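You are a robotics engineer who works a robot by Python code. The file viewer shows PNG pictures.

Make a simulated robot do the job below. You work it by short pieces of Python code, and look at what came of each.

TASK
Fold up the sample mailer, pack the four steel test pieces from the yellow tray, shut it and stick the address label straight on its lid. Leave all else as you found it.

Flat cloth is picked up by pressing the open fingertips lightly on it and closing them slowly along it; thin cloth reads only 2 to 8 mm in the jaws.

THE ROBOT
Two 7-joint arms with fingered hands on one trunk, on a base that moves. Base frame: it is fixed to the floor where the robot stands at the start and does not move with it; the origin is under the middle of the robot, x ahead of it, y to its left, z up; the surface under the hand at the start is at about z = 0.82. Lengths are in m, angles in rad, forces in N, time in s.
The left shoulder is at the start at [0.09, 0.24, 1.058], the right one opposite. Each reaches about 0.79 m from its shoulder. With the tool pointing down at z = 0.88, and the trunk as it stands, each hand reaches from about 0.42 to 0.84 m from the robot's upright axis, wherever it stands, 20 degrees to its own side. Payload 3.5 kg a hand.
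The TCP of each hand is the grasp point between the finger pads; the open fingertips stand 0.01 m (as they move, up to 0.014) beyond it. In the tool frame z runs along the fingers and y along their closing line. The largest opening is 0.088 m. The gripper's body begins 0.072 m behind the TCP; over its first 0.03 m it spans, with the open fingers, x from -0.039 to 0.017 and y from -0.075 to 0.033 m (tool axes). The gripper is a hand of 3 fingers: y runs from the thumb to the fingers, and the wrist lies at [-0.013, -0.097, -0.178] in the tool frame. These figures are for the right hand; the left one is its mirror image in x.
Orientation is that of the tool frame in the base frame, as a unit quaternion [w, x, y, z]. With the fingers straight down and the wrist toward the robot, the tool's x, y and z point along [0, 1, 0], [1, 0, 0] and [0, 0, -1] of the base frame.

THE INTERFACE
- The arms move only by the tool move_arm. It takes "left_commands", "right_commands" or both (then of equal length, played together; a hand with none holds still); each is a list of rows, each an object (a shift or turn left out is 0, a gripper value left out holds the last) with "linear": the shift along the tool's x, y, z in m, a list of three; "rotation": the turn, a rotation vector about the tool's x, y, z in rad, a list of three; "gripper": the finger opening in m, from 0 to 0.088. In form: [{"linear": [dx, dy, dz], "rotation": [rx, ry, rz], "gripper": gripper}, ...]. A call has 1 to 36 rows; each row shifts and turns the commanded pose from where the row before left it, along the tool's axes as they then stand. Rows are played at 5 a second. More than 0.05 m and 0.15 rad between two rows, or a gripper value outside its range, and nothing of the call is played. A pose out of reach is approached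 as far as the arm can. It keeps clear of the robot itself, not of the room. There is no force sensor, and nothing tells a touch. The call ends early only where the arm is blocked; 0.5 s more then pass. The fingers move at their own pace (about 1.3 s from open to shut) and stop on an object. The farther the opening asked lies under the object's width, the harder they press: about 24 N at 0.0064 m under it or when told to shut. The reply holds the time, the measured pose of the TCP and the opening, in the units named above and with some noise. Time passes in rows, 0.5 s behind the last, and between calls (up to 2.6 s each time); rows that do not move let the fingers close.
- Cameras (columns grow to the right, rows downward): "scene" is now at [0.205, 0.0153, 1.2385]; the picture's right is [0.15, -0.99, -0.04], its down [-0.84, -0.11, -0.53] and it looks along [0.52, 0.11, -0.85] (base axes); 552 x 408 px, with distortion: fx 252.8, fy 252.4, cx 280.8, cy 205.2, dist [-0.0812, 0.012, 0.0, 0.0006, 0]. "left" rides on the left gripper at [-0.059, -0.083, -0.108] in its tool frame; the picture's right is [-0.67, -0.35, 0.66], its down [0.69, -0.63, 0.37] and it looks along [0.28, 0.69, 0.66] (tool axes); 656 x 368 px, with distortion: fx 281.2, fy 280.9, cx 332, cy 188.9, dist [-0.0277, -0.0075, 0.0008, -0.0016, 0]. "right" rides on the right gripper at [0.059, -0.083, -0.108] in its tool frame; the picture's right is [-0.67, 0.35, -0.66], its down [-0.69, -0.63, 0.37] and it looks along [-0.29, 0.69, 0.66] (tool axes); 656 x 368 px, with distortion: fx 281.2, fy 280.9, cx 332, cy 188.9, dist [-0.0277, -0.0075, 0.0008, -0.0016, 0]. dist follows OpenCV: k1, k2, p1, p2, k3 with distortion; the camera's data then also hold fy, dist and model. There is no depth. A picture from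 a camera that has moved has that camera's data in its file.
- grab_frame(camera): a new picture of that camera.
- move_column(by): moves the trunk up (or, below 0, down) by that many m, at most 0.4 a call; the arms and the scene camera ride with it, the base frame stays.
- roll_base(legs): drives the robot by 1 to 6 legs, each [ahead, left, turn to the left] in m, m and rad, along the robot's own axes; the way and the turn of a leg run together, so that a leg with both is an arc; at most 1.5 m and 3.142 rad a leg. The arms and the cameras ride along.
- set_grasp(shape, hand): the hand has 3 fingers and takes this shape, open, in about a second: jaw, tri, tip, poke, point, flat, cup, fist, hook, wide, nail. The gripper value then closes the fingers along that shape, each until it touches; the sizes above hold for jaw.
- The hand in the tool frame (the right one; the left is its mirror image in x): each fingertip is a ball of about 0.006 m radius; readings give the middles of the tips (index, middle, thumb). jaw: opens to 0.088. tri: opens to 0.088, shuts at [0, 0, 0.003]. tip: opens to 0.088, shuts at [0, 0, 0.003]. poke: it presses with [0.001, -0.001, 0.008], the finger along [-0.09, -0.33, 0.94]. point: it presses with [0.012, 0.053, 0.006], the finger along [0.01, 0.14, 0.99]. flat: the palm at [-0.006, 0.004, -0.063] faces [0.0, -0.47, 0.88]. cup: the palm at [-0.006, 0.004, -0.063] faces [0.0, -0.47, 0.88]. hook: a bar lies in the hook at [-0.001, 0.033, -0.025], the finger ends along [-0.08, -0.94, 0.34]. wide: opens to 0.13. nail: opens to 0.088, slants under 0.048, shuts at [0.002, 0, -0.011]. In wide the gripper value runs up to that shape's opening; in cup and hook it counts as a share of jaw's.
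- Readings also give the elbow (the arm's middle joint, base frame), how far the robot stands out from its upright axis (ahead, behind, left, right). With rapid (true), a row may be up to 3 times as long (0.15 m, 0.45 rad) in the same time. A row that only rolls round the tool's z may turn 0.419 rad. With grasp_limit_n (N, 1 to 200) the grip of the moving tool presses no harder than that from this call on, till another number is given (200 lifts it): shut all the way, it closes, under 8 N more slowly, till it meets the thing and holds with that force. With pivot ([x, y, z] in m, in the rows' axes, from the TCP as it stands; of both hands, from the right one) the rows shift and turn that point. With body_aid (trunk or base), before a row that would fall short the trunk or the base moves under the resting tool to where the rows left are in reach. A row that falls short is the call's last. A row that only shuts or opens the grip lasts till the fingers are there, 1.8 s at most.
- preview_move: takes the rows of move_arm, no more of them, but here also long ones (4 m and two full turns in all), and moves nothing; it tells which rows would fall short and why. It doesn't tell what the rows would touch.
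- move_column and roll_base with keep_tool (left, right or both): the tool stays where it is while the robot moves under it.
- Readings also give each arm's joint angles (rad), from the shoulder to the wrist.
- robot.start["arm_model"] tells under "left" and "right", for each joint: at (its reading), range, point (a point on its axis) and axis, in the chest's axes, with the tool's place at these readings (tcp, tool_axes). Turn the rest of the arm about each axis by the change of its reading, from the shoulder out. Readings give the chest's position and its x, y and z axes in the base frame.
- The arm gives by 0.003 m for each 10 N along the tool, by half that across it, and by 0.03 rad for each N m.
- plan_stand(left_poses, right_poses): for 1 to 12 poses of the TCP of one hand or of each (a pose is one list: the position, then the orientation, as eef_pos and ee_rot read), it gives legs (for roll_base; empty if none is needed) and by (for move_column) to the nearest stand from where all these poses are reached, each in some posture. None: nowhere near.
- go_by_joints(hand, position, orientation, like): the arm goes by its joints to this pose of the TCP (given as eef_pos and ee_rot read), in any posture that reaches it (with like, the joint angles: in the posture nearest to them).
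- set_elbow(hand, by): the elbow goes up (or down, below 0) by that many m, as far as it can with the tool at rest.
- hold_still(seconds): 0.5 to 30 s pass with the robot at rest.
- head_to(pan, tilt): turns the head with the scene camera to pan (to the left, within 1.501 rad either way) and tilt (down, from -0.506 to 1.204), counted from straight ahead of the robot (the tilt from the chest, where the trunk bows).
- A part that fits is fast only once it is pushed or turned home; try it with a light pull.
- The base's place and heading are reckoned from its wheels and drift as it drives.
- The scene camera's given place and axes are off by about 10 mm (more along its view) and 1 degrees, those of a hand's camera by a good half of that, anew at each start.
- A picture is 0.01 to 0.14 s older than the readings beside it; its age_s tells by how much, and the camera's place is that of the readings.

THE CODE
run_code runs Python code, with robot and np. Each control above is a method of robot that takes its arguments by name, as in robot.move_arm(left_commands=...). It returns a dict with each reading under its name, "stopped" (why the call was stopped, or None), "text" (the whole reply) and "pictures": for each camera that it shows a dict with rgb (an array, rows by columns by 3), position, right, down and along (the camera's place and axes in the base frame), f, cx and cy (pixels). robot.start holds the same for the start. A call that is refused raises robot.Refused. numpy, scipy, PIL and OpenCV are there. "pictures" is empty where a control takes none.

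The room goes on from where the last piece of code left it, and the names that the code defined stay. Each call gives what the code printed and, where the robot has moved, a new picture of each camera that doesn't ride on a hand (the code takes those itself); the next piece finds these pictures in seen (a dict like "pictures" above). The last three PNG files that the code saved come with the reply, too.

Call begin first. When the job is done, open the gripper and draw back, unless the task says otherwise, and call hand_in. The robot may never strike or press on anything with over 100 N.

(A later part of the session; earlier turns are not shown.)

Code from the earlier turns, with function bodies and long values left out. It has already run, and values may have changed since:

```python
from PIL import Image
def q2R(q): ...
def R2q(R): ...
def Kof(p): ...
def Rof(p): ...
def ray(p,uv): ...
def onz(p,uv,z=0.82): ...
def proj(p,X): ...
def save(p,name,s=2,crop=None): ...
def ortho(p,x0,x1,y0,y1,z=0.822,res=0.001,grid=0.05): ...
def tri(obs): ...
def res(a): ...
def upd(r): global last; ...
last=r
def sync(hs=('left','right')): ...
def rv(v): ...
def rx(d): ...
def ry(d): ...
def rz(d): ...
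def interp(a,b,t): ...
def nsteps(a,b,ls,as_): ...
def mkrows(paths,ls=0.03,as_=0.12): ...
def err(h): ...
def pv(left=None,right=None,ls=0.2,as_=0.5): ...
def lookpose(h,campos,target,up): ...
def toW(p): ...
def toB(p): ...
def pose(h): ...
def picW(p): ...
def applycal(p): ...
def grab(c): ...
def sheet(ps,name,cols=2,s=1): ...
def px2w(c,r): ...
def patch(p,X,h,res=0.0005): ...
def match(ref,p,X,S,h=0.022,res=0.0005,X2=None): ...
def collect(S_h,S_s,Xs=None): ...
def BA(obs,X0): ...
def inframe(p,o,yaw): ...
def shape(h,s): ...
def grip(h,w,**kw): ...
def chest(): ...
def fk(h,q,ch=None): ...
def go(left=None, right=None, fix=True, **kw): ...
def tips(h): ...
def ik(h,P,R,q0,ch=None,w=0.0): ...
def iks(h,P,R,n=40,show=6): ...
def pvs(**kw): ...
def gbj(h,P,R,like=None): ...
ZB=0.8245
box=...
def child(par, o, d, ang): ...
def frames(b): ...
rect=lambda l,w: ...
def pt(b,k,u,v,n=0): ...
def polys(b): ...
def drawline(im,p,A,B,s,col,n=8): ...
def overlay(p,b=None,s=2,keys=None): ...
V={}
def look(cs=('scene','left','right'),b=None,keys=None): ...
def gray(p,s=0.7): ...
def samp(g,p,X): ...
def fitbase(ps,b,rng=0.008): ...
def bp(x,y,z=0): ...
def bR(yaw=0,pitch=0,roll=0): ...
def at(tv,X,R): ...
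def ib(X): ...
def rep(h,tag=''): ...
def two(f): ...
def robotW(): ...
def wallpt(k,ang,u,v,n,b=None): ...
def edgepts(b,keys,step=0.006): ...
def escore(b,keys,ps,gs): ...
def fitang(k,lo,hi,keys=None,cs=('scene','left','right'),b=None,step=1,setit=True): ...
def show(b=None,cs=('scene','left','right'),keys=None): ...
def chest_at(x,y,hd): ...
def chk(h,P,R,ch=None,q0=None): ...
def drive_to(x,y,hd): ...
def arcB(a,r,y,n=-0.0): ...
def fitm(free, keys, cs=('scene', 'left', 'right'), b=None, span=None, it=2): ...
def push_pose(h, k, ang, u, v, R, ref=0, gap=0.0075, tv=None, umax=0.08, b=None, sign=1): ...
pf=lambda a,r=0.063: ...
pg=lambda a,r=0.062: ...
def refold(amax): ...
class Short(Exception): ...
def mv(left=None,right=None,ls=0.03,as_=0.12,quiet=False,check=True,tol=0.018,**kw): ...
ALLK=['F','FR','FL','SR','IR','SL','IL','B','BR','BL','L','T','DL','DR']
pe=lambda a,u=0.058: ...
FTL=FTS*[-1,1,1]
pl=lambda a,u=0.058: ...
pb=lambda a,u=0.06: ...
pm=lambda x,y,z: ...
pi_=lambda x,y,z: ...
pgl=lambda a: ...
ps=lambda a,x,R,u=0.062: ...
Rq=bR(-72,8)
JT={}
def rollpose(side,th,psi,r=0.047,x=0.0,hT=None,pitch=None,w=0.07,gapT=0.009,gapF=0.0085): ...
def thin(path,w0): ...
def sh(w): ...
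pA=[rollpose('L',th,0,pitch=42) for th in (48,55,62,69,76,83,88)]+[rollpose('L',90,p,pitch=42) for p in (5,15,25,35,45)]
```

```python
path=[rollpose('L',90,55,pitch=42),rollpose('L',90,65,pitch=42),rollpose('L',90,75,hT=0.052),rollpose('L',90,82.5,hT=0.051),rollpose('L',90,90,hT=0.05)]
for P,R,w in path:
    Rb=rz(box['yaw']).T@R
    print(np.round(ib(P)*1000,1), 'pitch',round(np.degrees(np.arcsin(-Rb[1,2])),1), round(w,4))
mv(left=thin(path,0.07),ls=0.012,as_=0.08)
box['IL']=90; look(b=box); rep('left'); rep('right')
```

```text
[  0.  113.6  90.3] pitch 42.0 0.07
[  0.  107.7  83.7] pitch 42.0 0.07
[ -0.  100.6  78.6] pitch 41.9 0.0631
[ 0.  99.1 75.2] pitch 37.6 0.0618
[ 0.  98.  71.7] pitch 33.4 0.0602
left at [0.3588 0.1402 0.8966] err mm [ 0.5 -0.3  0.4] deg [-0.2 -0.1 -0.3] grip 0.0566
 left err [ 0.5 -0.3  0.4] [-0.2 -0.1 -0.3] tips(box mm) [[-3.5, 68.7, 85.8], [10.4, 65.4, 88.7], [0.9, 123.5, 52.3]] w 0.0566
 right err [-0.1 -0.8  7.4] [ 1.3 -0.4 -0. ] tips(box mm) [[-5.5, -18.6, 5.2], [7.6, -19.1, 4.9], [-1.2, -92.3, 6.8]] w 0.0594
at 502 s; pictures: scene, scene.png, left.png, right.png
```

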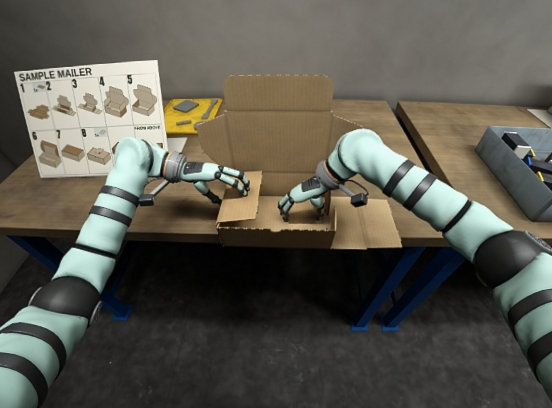

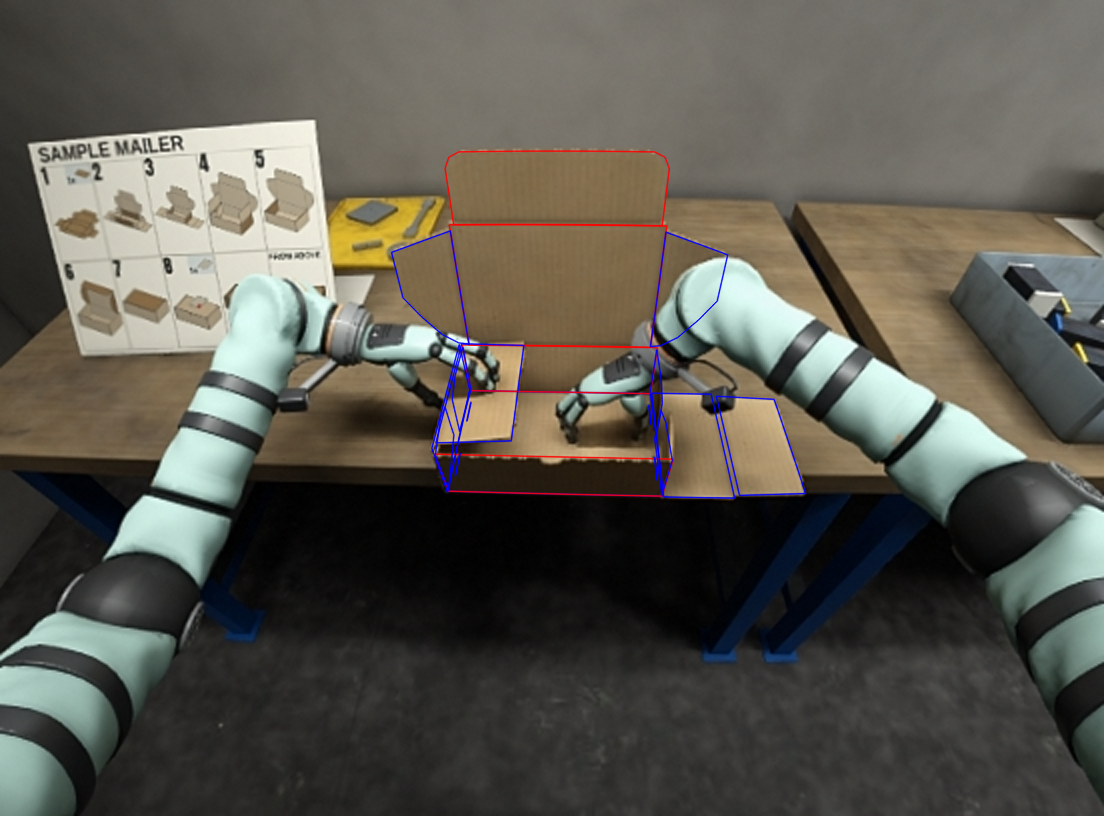

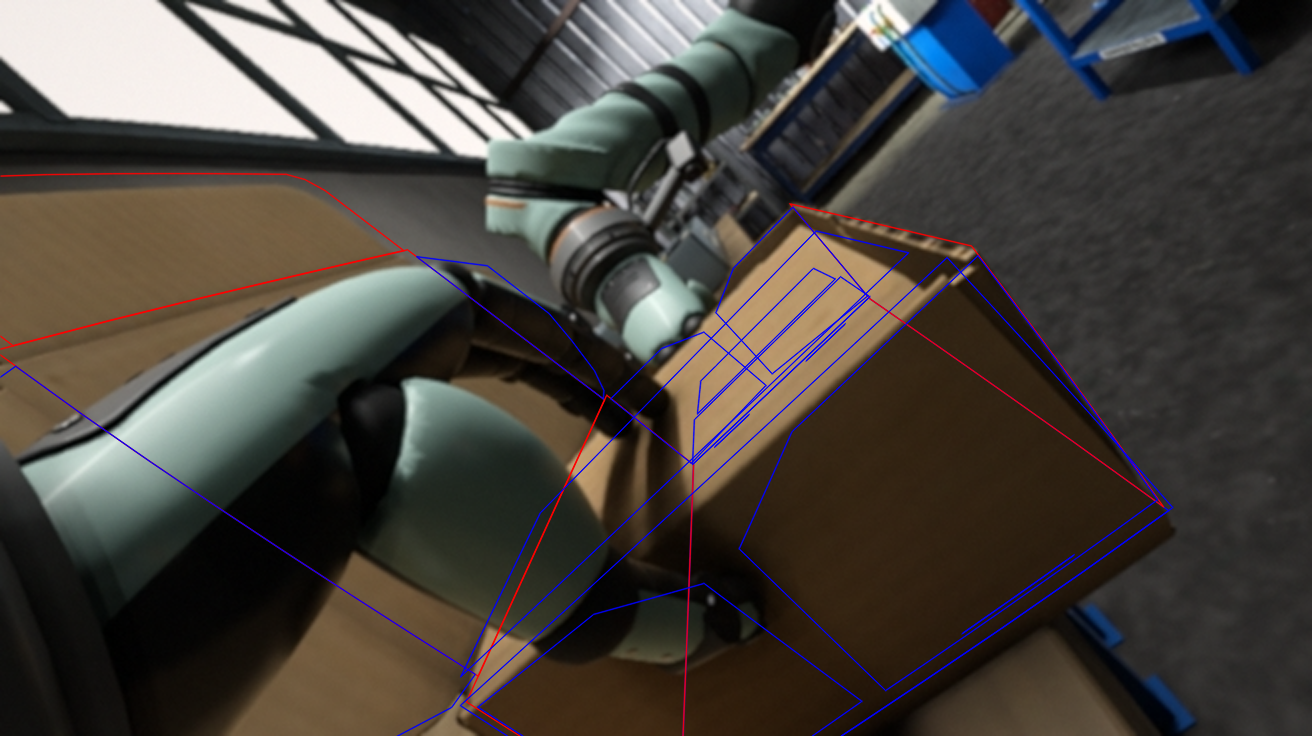

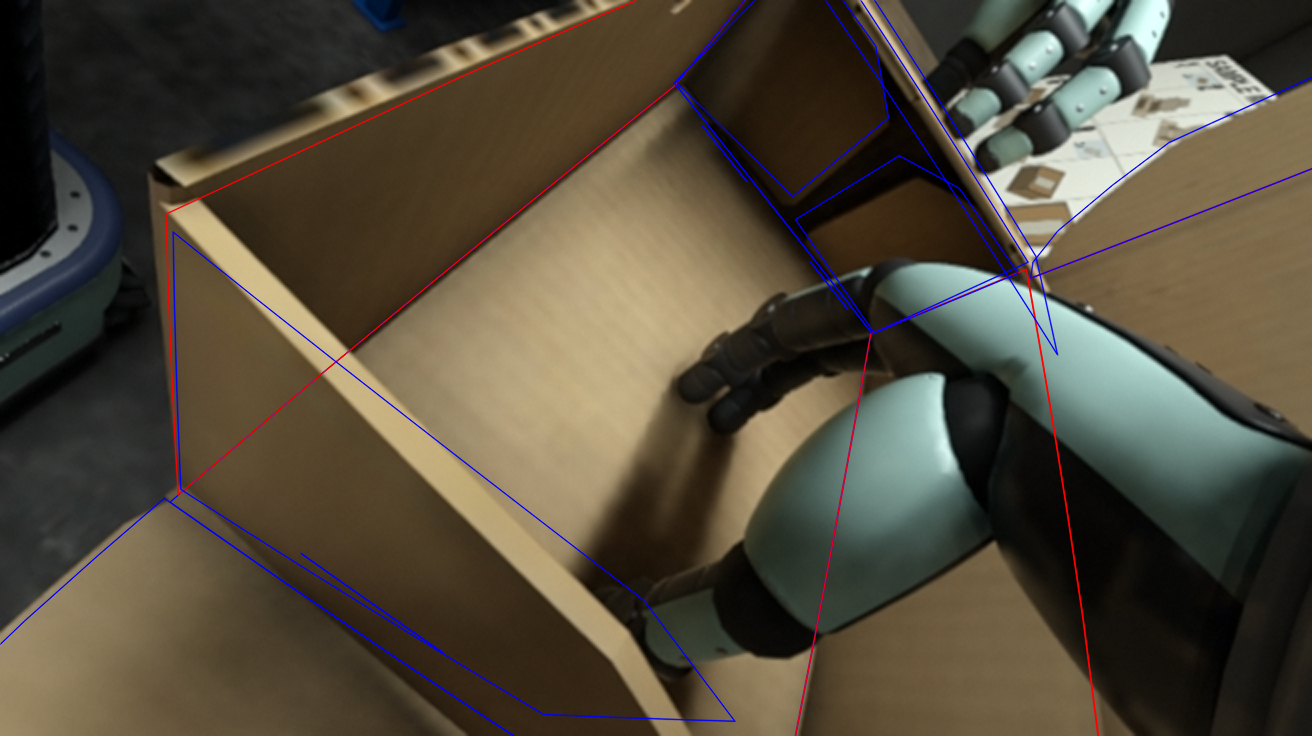

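```python
def hTof(psi): return float(np.interp(psi,[75,90,120,150,170,180],[0.052,0.05,0.046,0.04,0.034,0.032]))
path=[rollpose('L',90,a,hT=hTof(a),gapT=0.010) for a in (97.5,105,112.5,120,127.5,135)]
for P,R,w in path:
    Rb=rz(box['yaw']).T@R
    print(np.round(ib(P)*1000,1), 'pitch',round(np.degrees(np.arcsin(-Rb[1,2])),1), round(w,4))
mv(left=thin(path,0.0566),ls=0.012,as_=0.08)
box['IL']=135; look(b=box); rep('left'); rep('right')
```

```text
[ 0.  97.8 68.1] pitch 28.8 0.059
[-0.  97.6 64.4] pitch 24.7 0.0566
[-0.  97.7 60.7] pitch 20.6 0.0539
[-0.  98.3 57.1] pitch 16.5 0.0507
[-0.  99.2 53.4] pitch 12.9 0.0473
[ -0.  100.6  49.8] pitch 9.4 0.0435
left at [0.3578 0.1428 0.8749] err mm [-0.5 -0.3  0.6] deg [ 0.2  0.1 -0.1] grip 0.0461
 left err [-0.5 -0.3  0.6] [ 0.2  0.1 -0.1] tips(box mm) [[-5.0, 71.3, 51.7], [8.6, 70.6, 53.3], [-0.9, 127.6, 44.3]] w 0.0461
 right err [-0.2 -1.4  7.7] [ 1.4 -0.6 -0. ] tips(box mm) [[-6.0, -21.3, 6.0], [7.6, -19.5, 4.8], [-1.2, -92.8, 7.0]] w 0.0592
at 504 s; pictures: scene, scene.png, left.png, right.png
```

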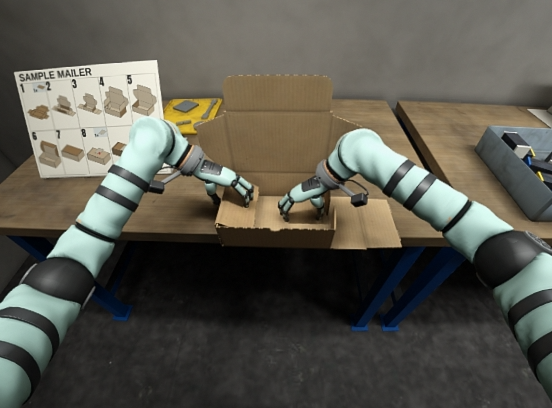

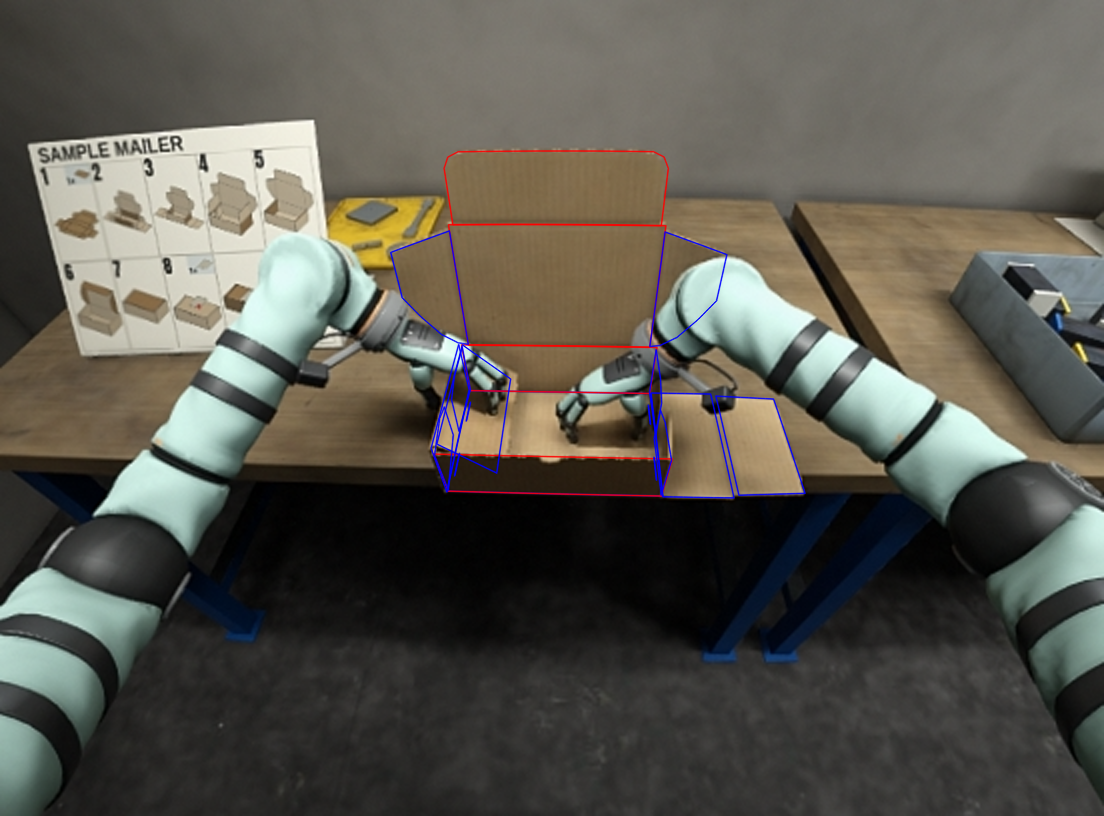

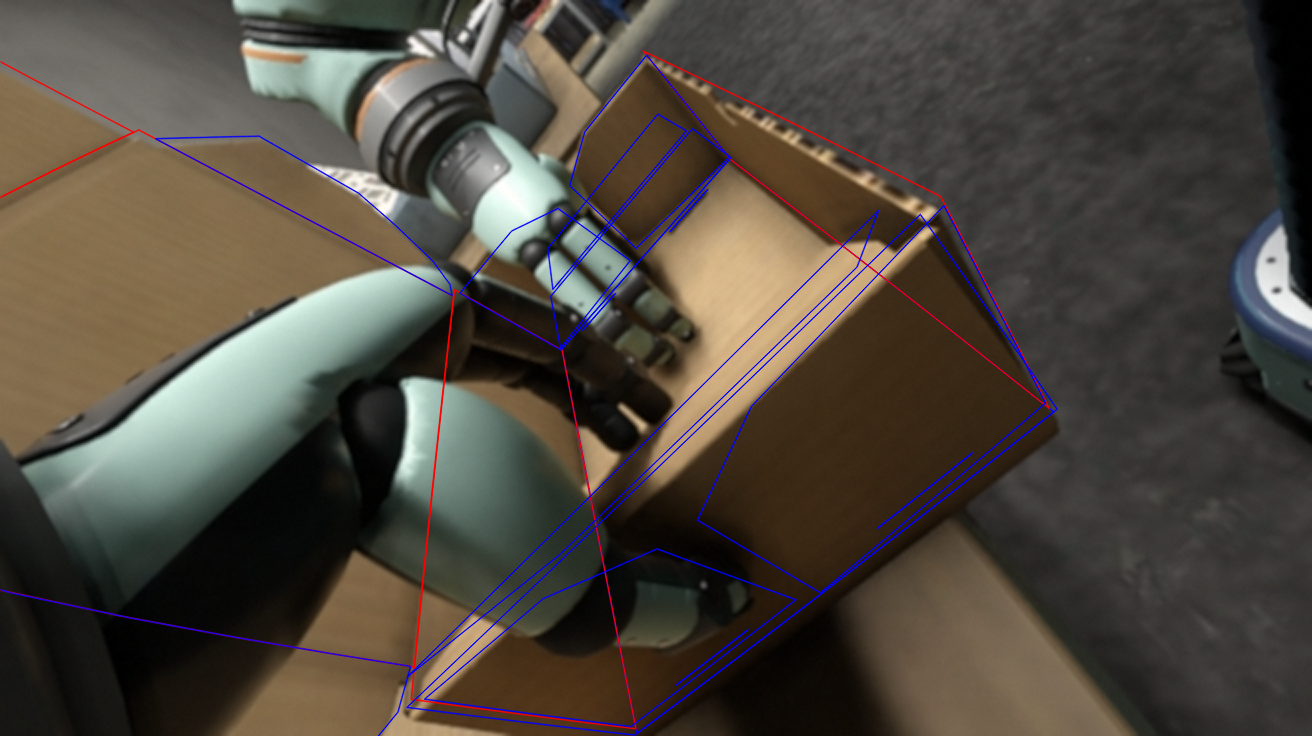

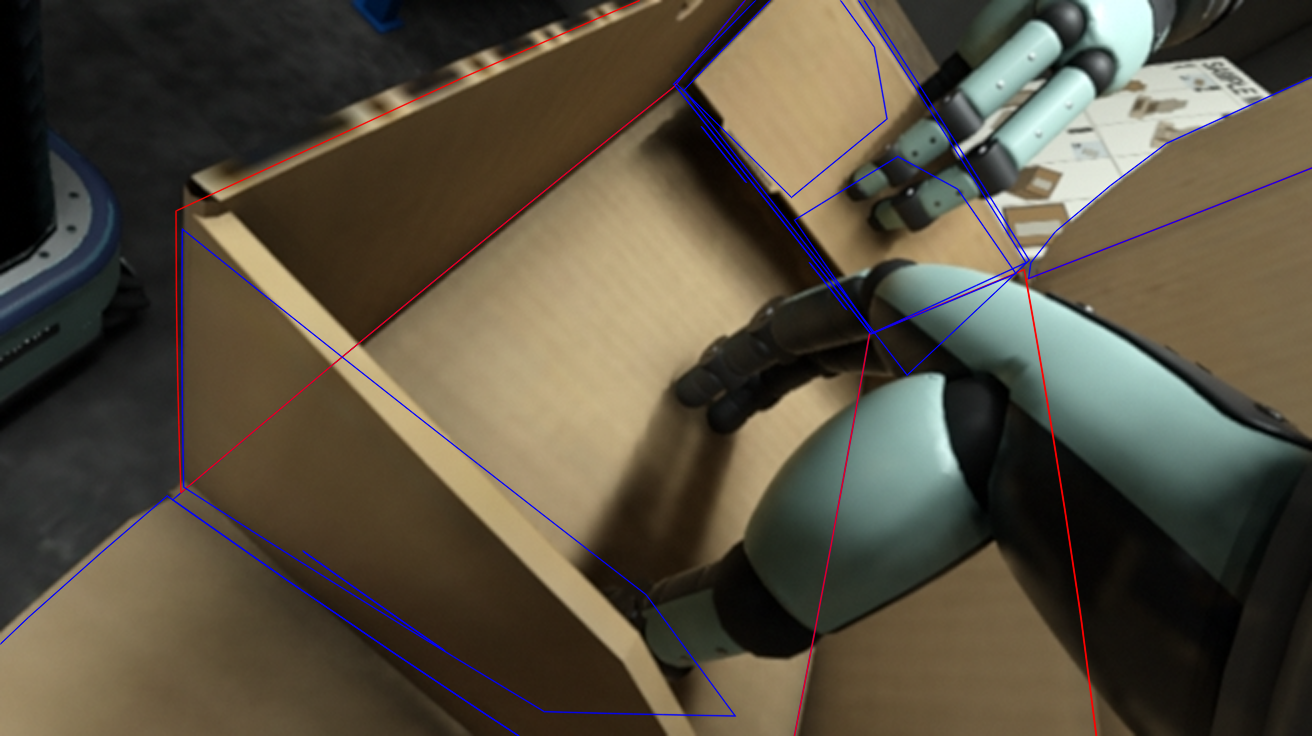

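```python
path=[rollpose('L',90,a,hT=hTof(a),gapT=0.010) for a in (141,147,153,159,165)]
for P,R,w in path:
    Rb=rz(box['yaw']).T@R
    print(np.round(ib(P)*1000,1), 'pitch',round(np.degrees(np.arcsin(-Rb[1,2])),1), round(w,4))
mv(left=thin(path,0.0461),ls=0.012,as_=0.08)
box['IL']=165; look(b=box); rep('left'); rep('right')
```

```text
[ -0.  101.9  47.1] pitch 6.6 0.0402
[  0.  103.5  44.6] pitch 3.9 0.0366
[ -0.  105.2  42. ] pitch 1.6 0.0328
[  0.  107.2  39.6] pitch -0.1 0.0287
[  0.  109.3  37.3] pitch -1.4 0.0243
left at [0.3581 0.1502 0.8619] err mm [-0.5 -1.6  0.1] deg [ 0.3  0.3 -0.3] grip 0.0317
 left err [-0.5 -1.6  0.1] [ 0.3  0.3 -0.3] tips(box mm) [[-6.1, 87.2, 34.2], [8.0, 86.0, 32.2], [0.2, 127.2, 36.1]] w 0.0317
 right err [-0.2 -1.2  7.9] [ 1.4 -0.6 -0. ] tips(box mm) [[-6.1, -19.9, 5.7], [8.4, -20.5, 5.9], [-1.2, -92.7, 7.2]] w 0.0596
at 506 s; pictures: scene, scene.png, left.png, right.png
```

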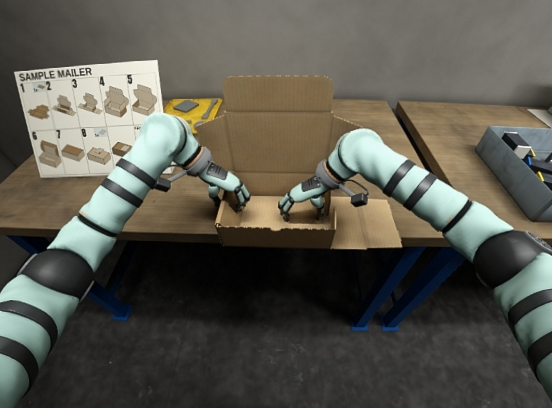

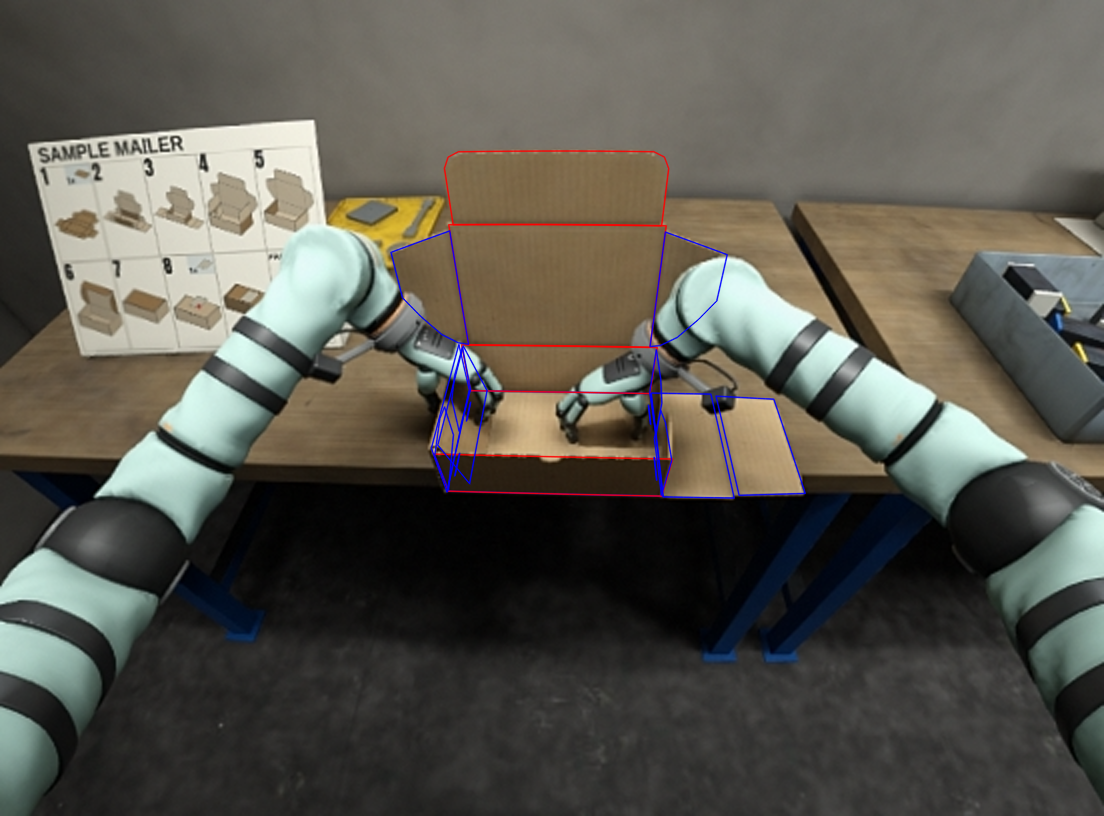

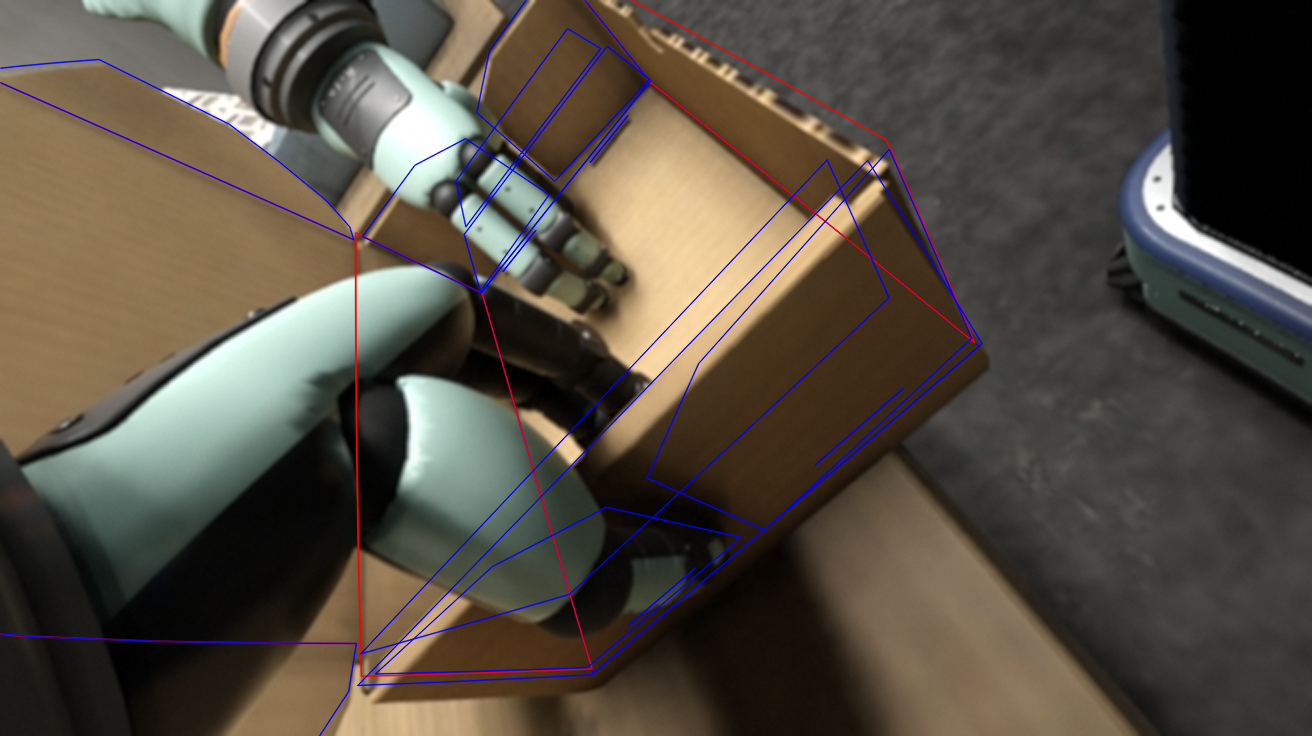

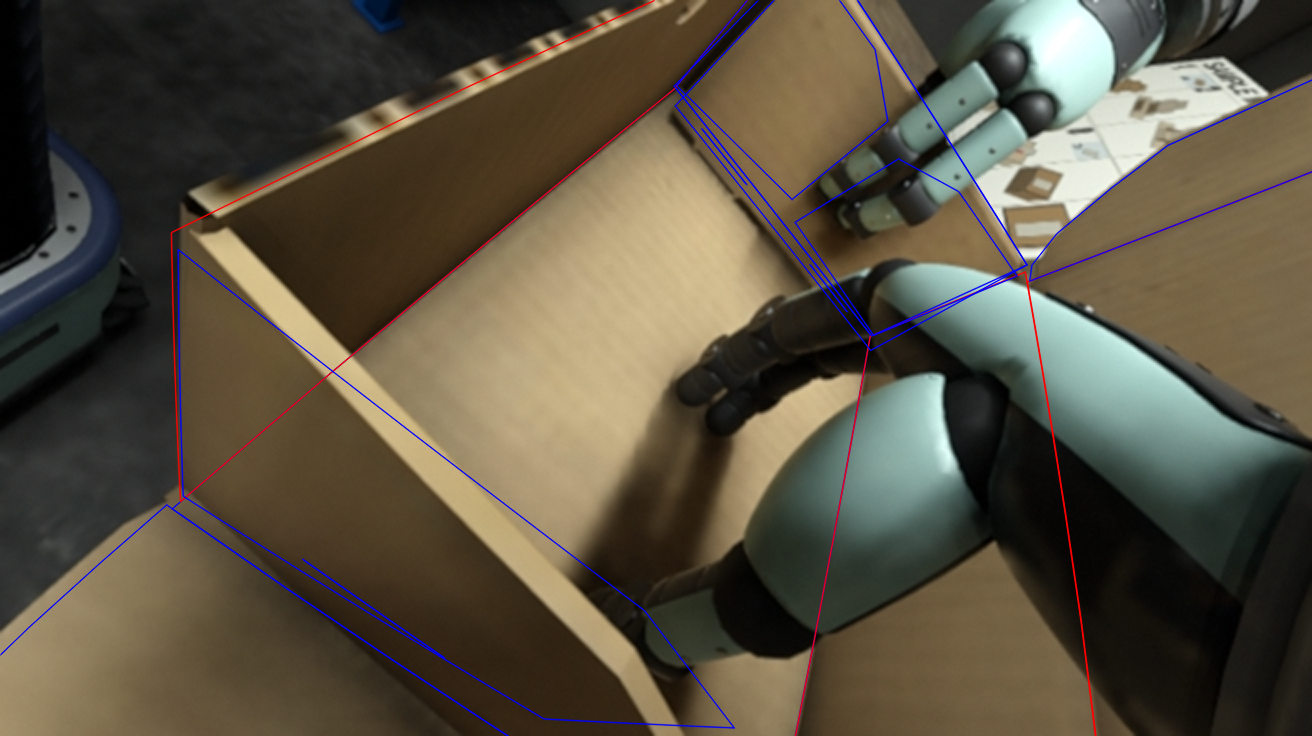

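```python
R=bR(-90,0)
mv(left=[(bp(0,0.111,0.036),R,0.019),(bp(0,0.113,0.035),R,0.014),(bp(0,0.1145,0.034),R,0.009)],ls=0.012,as_=0.08)
robot.hold_still(0.6); upd(robot.hold_still(0.5))
box['IL']=178; look(b=None); rep('left'); rep('right')
```

```text
left at [0.3594 0.1542 0.8617] err mm [ 0.6 -2.8  3.2] deg [-0.  -0.1 -0.3] grip 0.02
Traceback (most recent call last):
  File "code75", line 3, in <module>
    robot.hold_still(0.6); upd(robot.hold_still(0.5))
    ~~~~~~~~~~~~~~~~^^^^^
TypeError: Robot.__getattr__.<locals>.call() takes 0 positional arguments but 1 was given
at 508 s; pictures: scene
```

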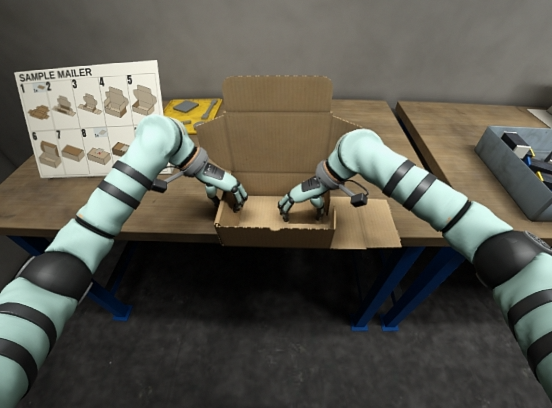

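```python
def wait(s=0.5): return upd(robot.hold_still(seconds=s))
wait(0.6)
look(b=None); rep('left'); rep('right')
save(V['right'],'right.png',s=4,crop=(300,0,560,200))
```

```text
left err [ 0.5 -2.8  3.3] [-0.  -0.1 -0.3] tips(box mm) [[-4.5, 97.3, 33.8], [9.9, 96.6, 33.9], [0.6, 124.2, 34.2]] w 0.0193
 right err [-0.5 -1.2  7.7] [ 1.4 -0.6 -0. ] tips(box mm) [[-6.4, -19.8, 5.5], [7.6, -19.2, 4.8], [-1.5, -92.6, 7.0]] w 0.0595
at 508 s; pictures: scene, scene.png, left.png, right.png
```

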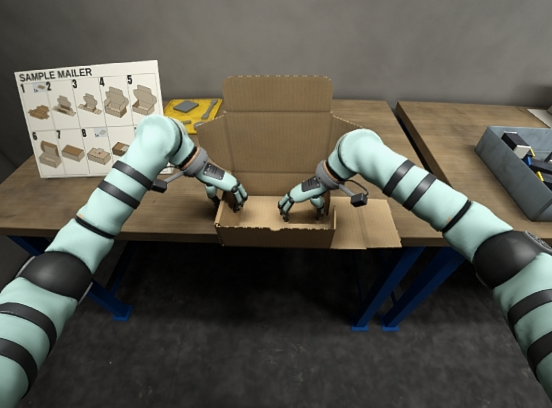

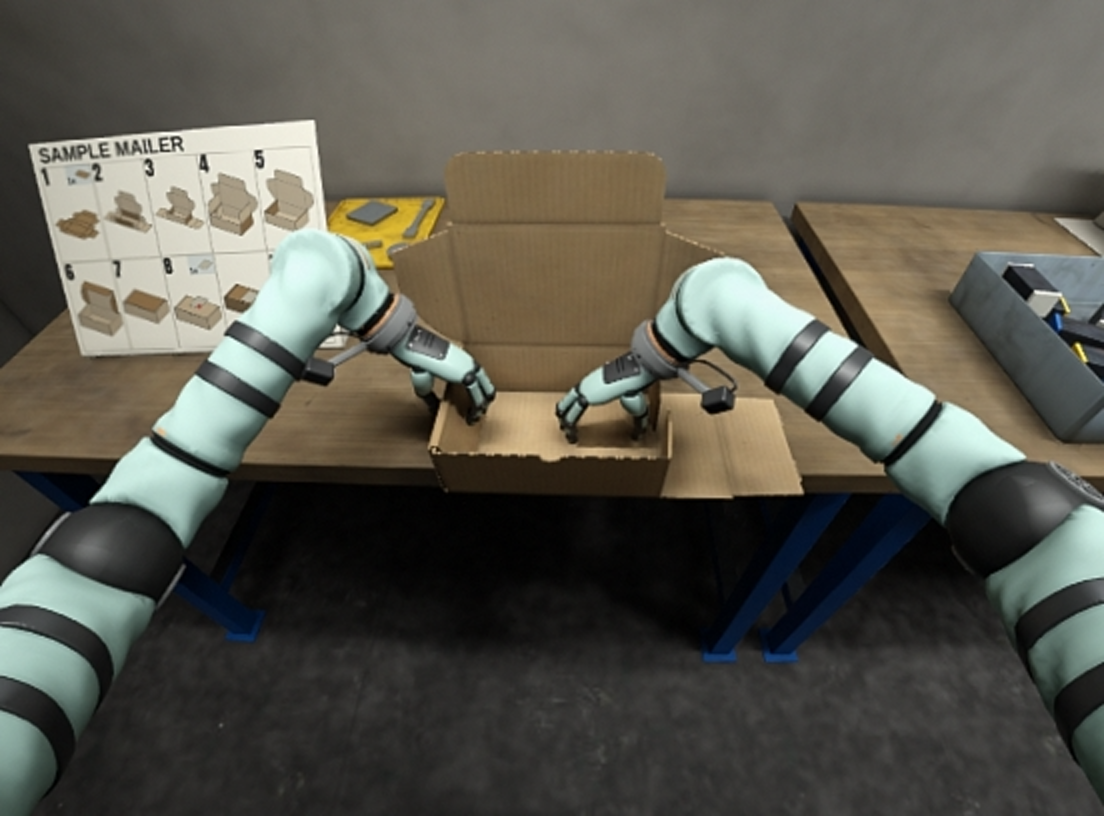

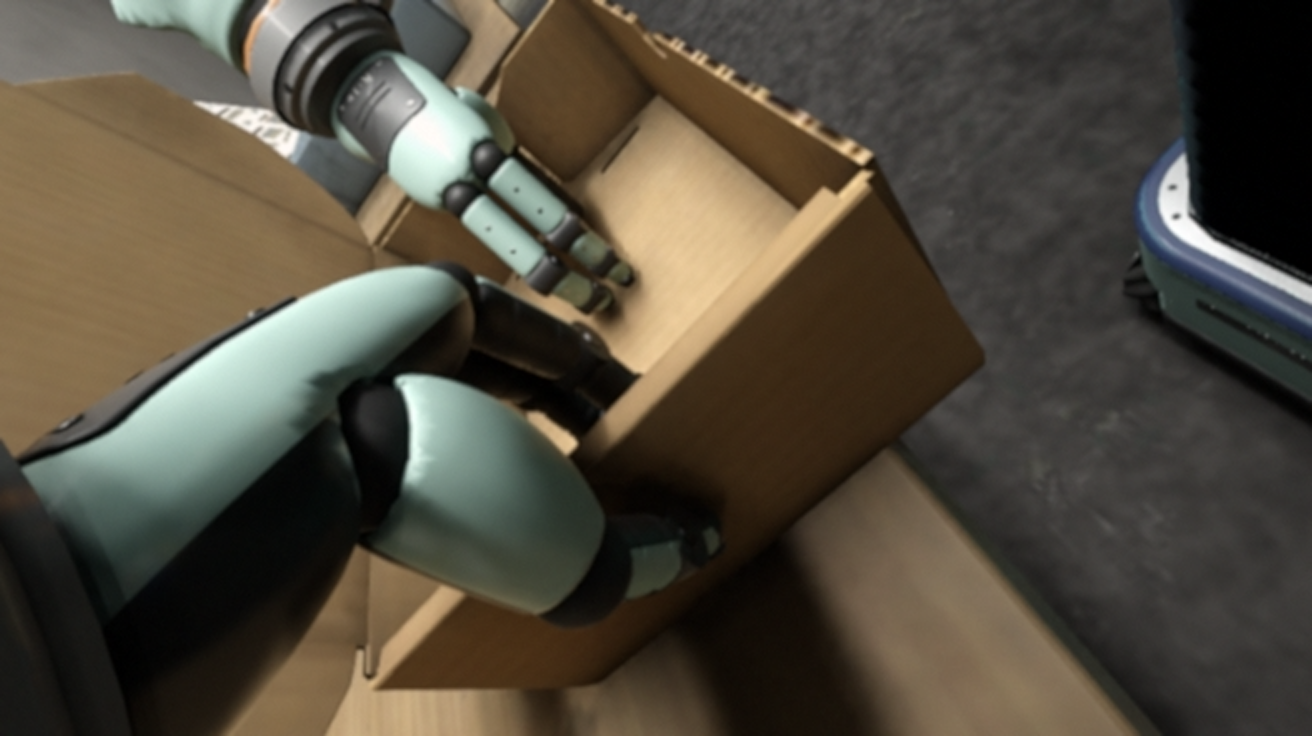

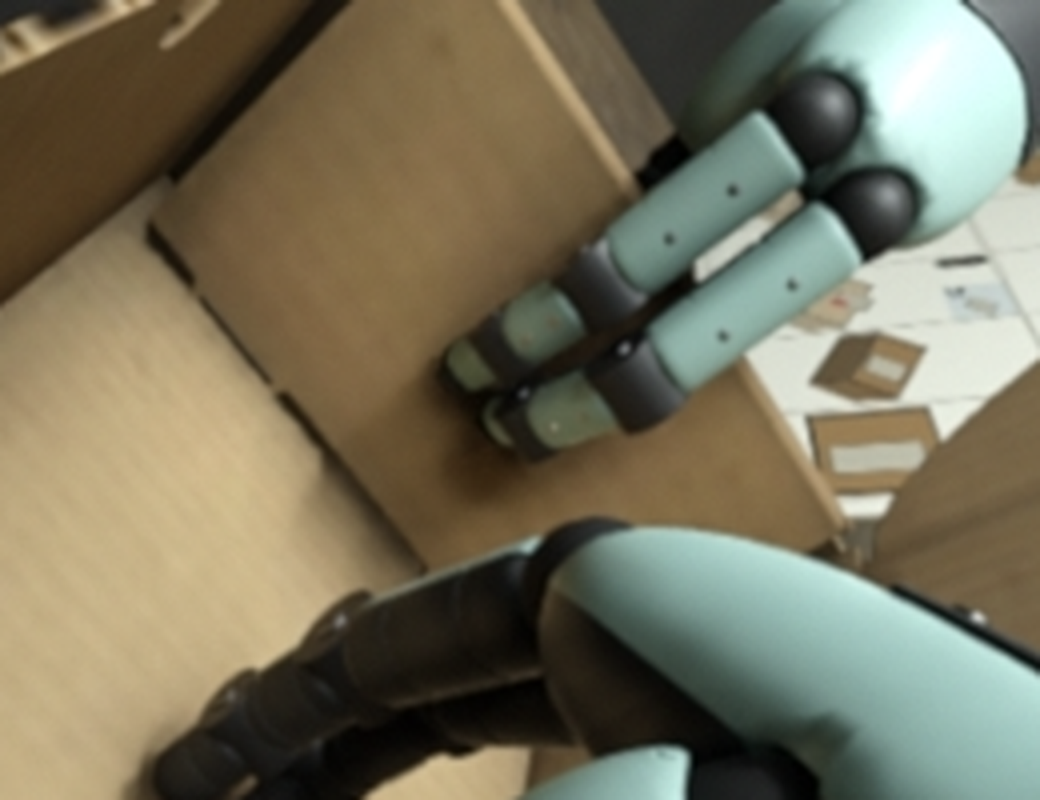

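```python
R=bR(-90,0)
mv(left=[(bp(0,0.1135,0.038),R,None)],ls=0.012,as_=0.08); rep('left')
mv(left=[(None,None,0.0)],grasp_limit_n=200); wait(0.6); rep('left')
look(b=None)
save(V['right'],'right.png',s=4,crop=(300,0,560,200))
```

```text
left at [0.3592 0.1549 0.8625] err mm [ 0.4 -1.   0. ] deg [ 0.   0.2 -0.1] grip 0.0189
 left err [ 0.4 -1.   0. ] [ 0.   0.2 -0.1] tips(box mm) [[-4.6, 98.4, 35.2], [9.8, 97.4, 34.6], [0.4, 124.9, 34.9]] w 0.0189
left at [0.3591 0.155  0.8626] err mm [ 0.3 -1.   0.1] deg [ 0.   0.1 -0.1] grip 0.0191
 left err [ 0.4 -0.9  0.1] [ 0.   0.1 -0.1] tips(box mm) [[-4.7, 98.5, 35.3], [9.7, 97.5, 34.7], [0.3, 125.0, 35.0]] w 0.019
at 510 s; pictures: scene, scene.png, left.png, right.png
```

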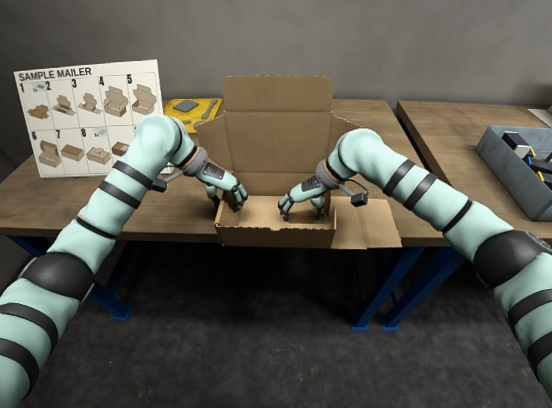

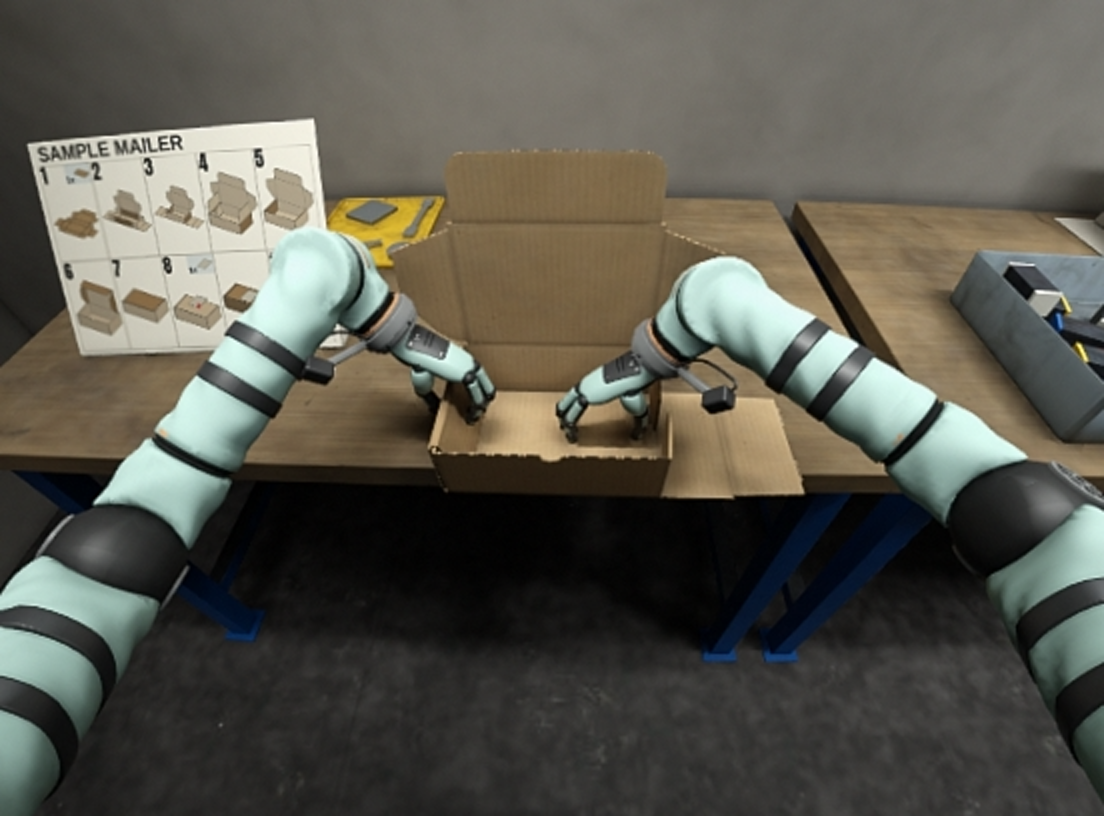

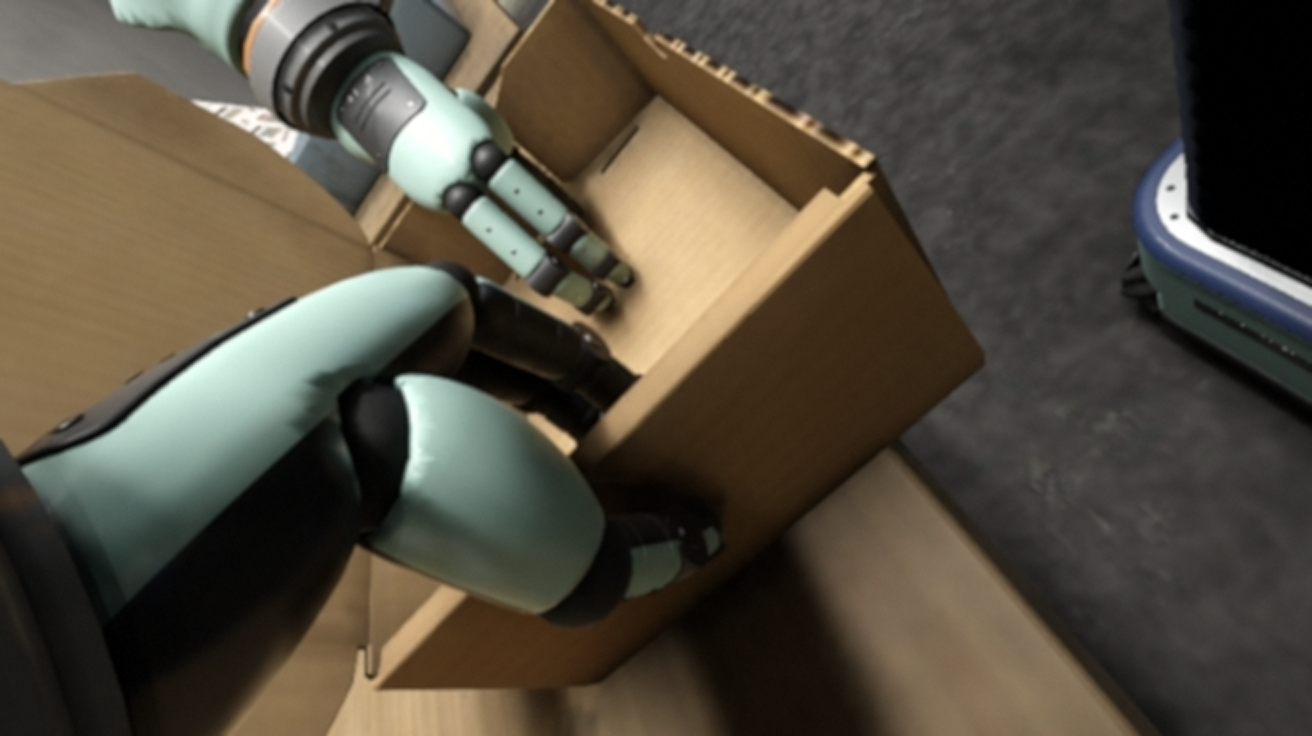

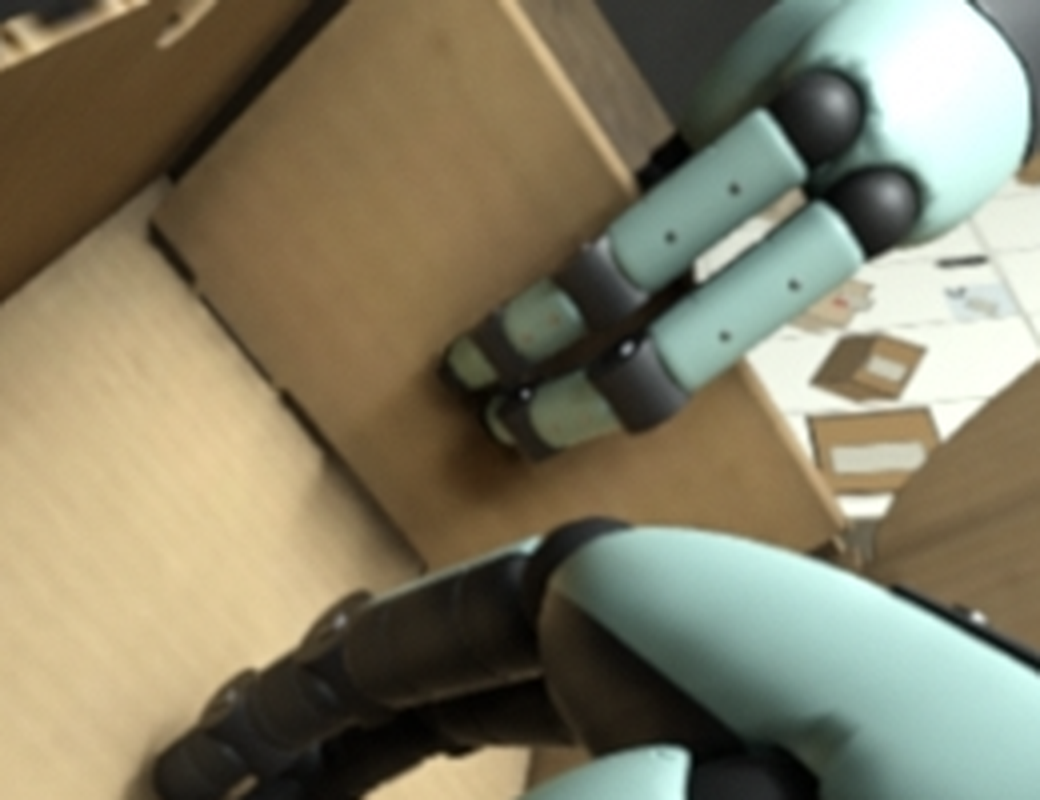

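```python
p=V['right']
for uv in [(337.5,56.25),(406.25,141.25),(350,75),(368,97)]:
    print(uv, np.round(ib(onz(p,uv,ZB+0.003))*1000,1), np.round(ib(onz(p,uv,ZB))*1000,1))
print('corner',np.round(ib(onz(p,(342.5,44.5),ZB))*1000,1))
save(V['scene'],'scene.png',s=8,crop=(200,160,300,255))
save(V['left'],'left.png',s=5,crop=(330,30,510,200))
for a in (172,):
    b=dict(box,IL=a,SL=90); Image.fromarray(overlay(V['right'],b,keys=['IL','SL','base'])).save('right.png')
```

```text
(337.5, 56.25) [[-67.6  92.6   3. ]] [[-67.7  98.6   0. ]]
(406.25, 141.25) [[28.7 93.2  3. ]] [[31.1 99.3  0. ]]
(350, 75) [[-49.9  88.8   3. ]] [[-49.5  94.7   0. ]]
(368, 97) [[-26.1  89.    3. ]] [[-25.1  95.    0. ]]
corner [[-72.4 120.7   0. ]]
at 510 s; pictures: scene.png, left.png, right.png
```

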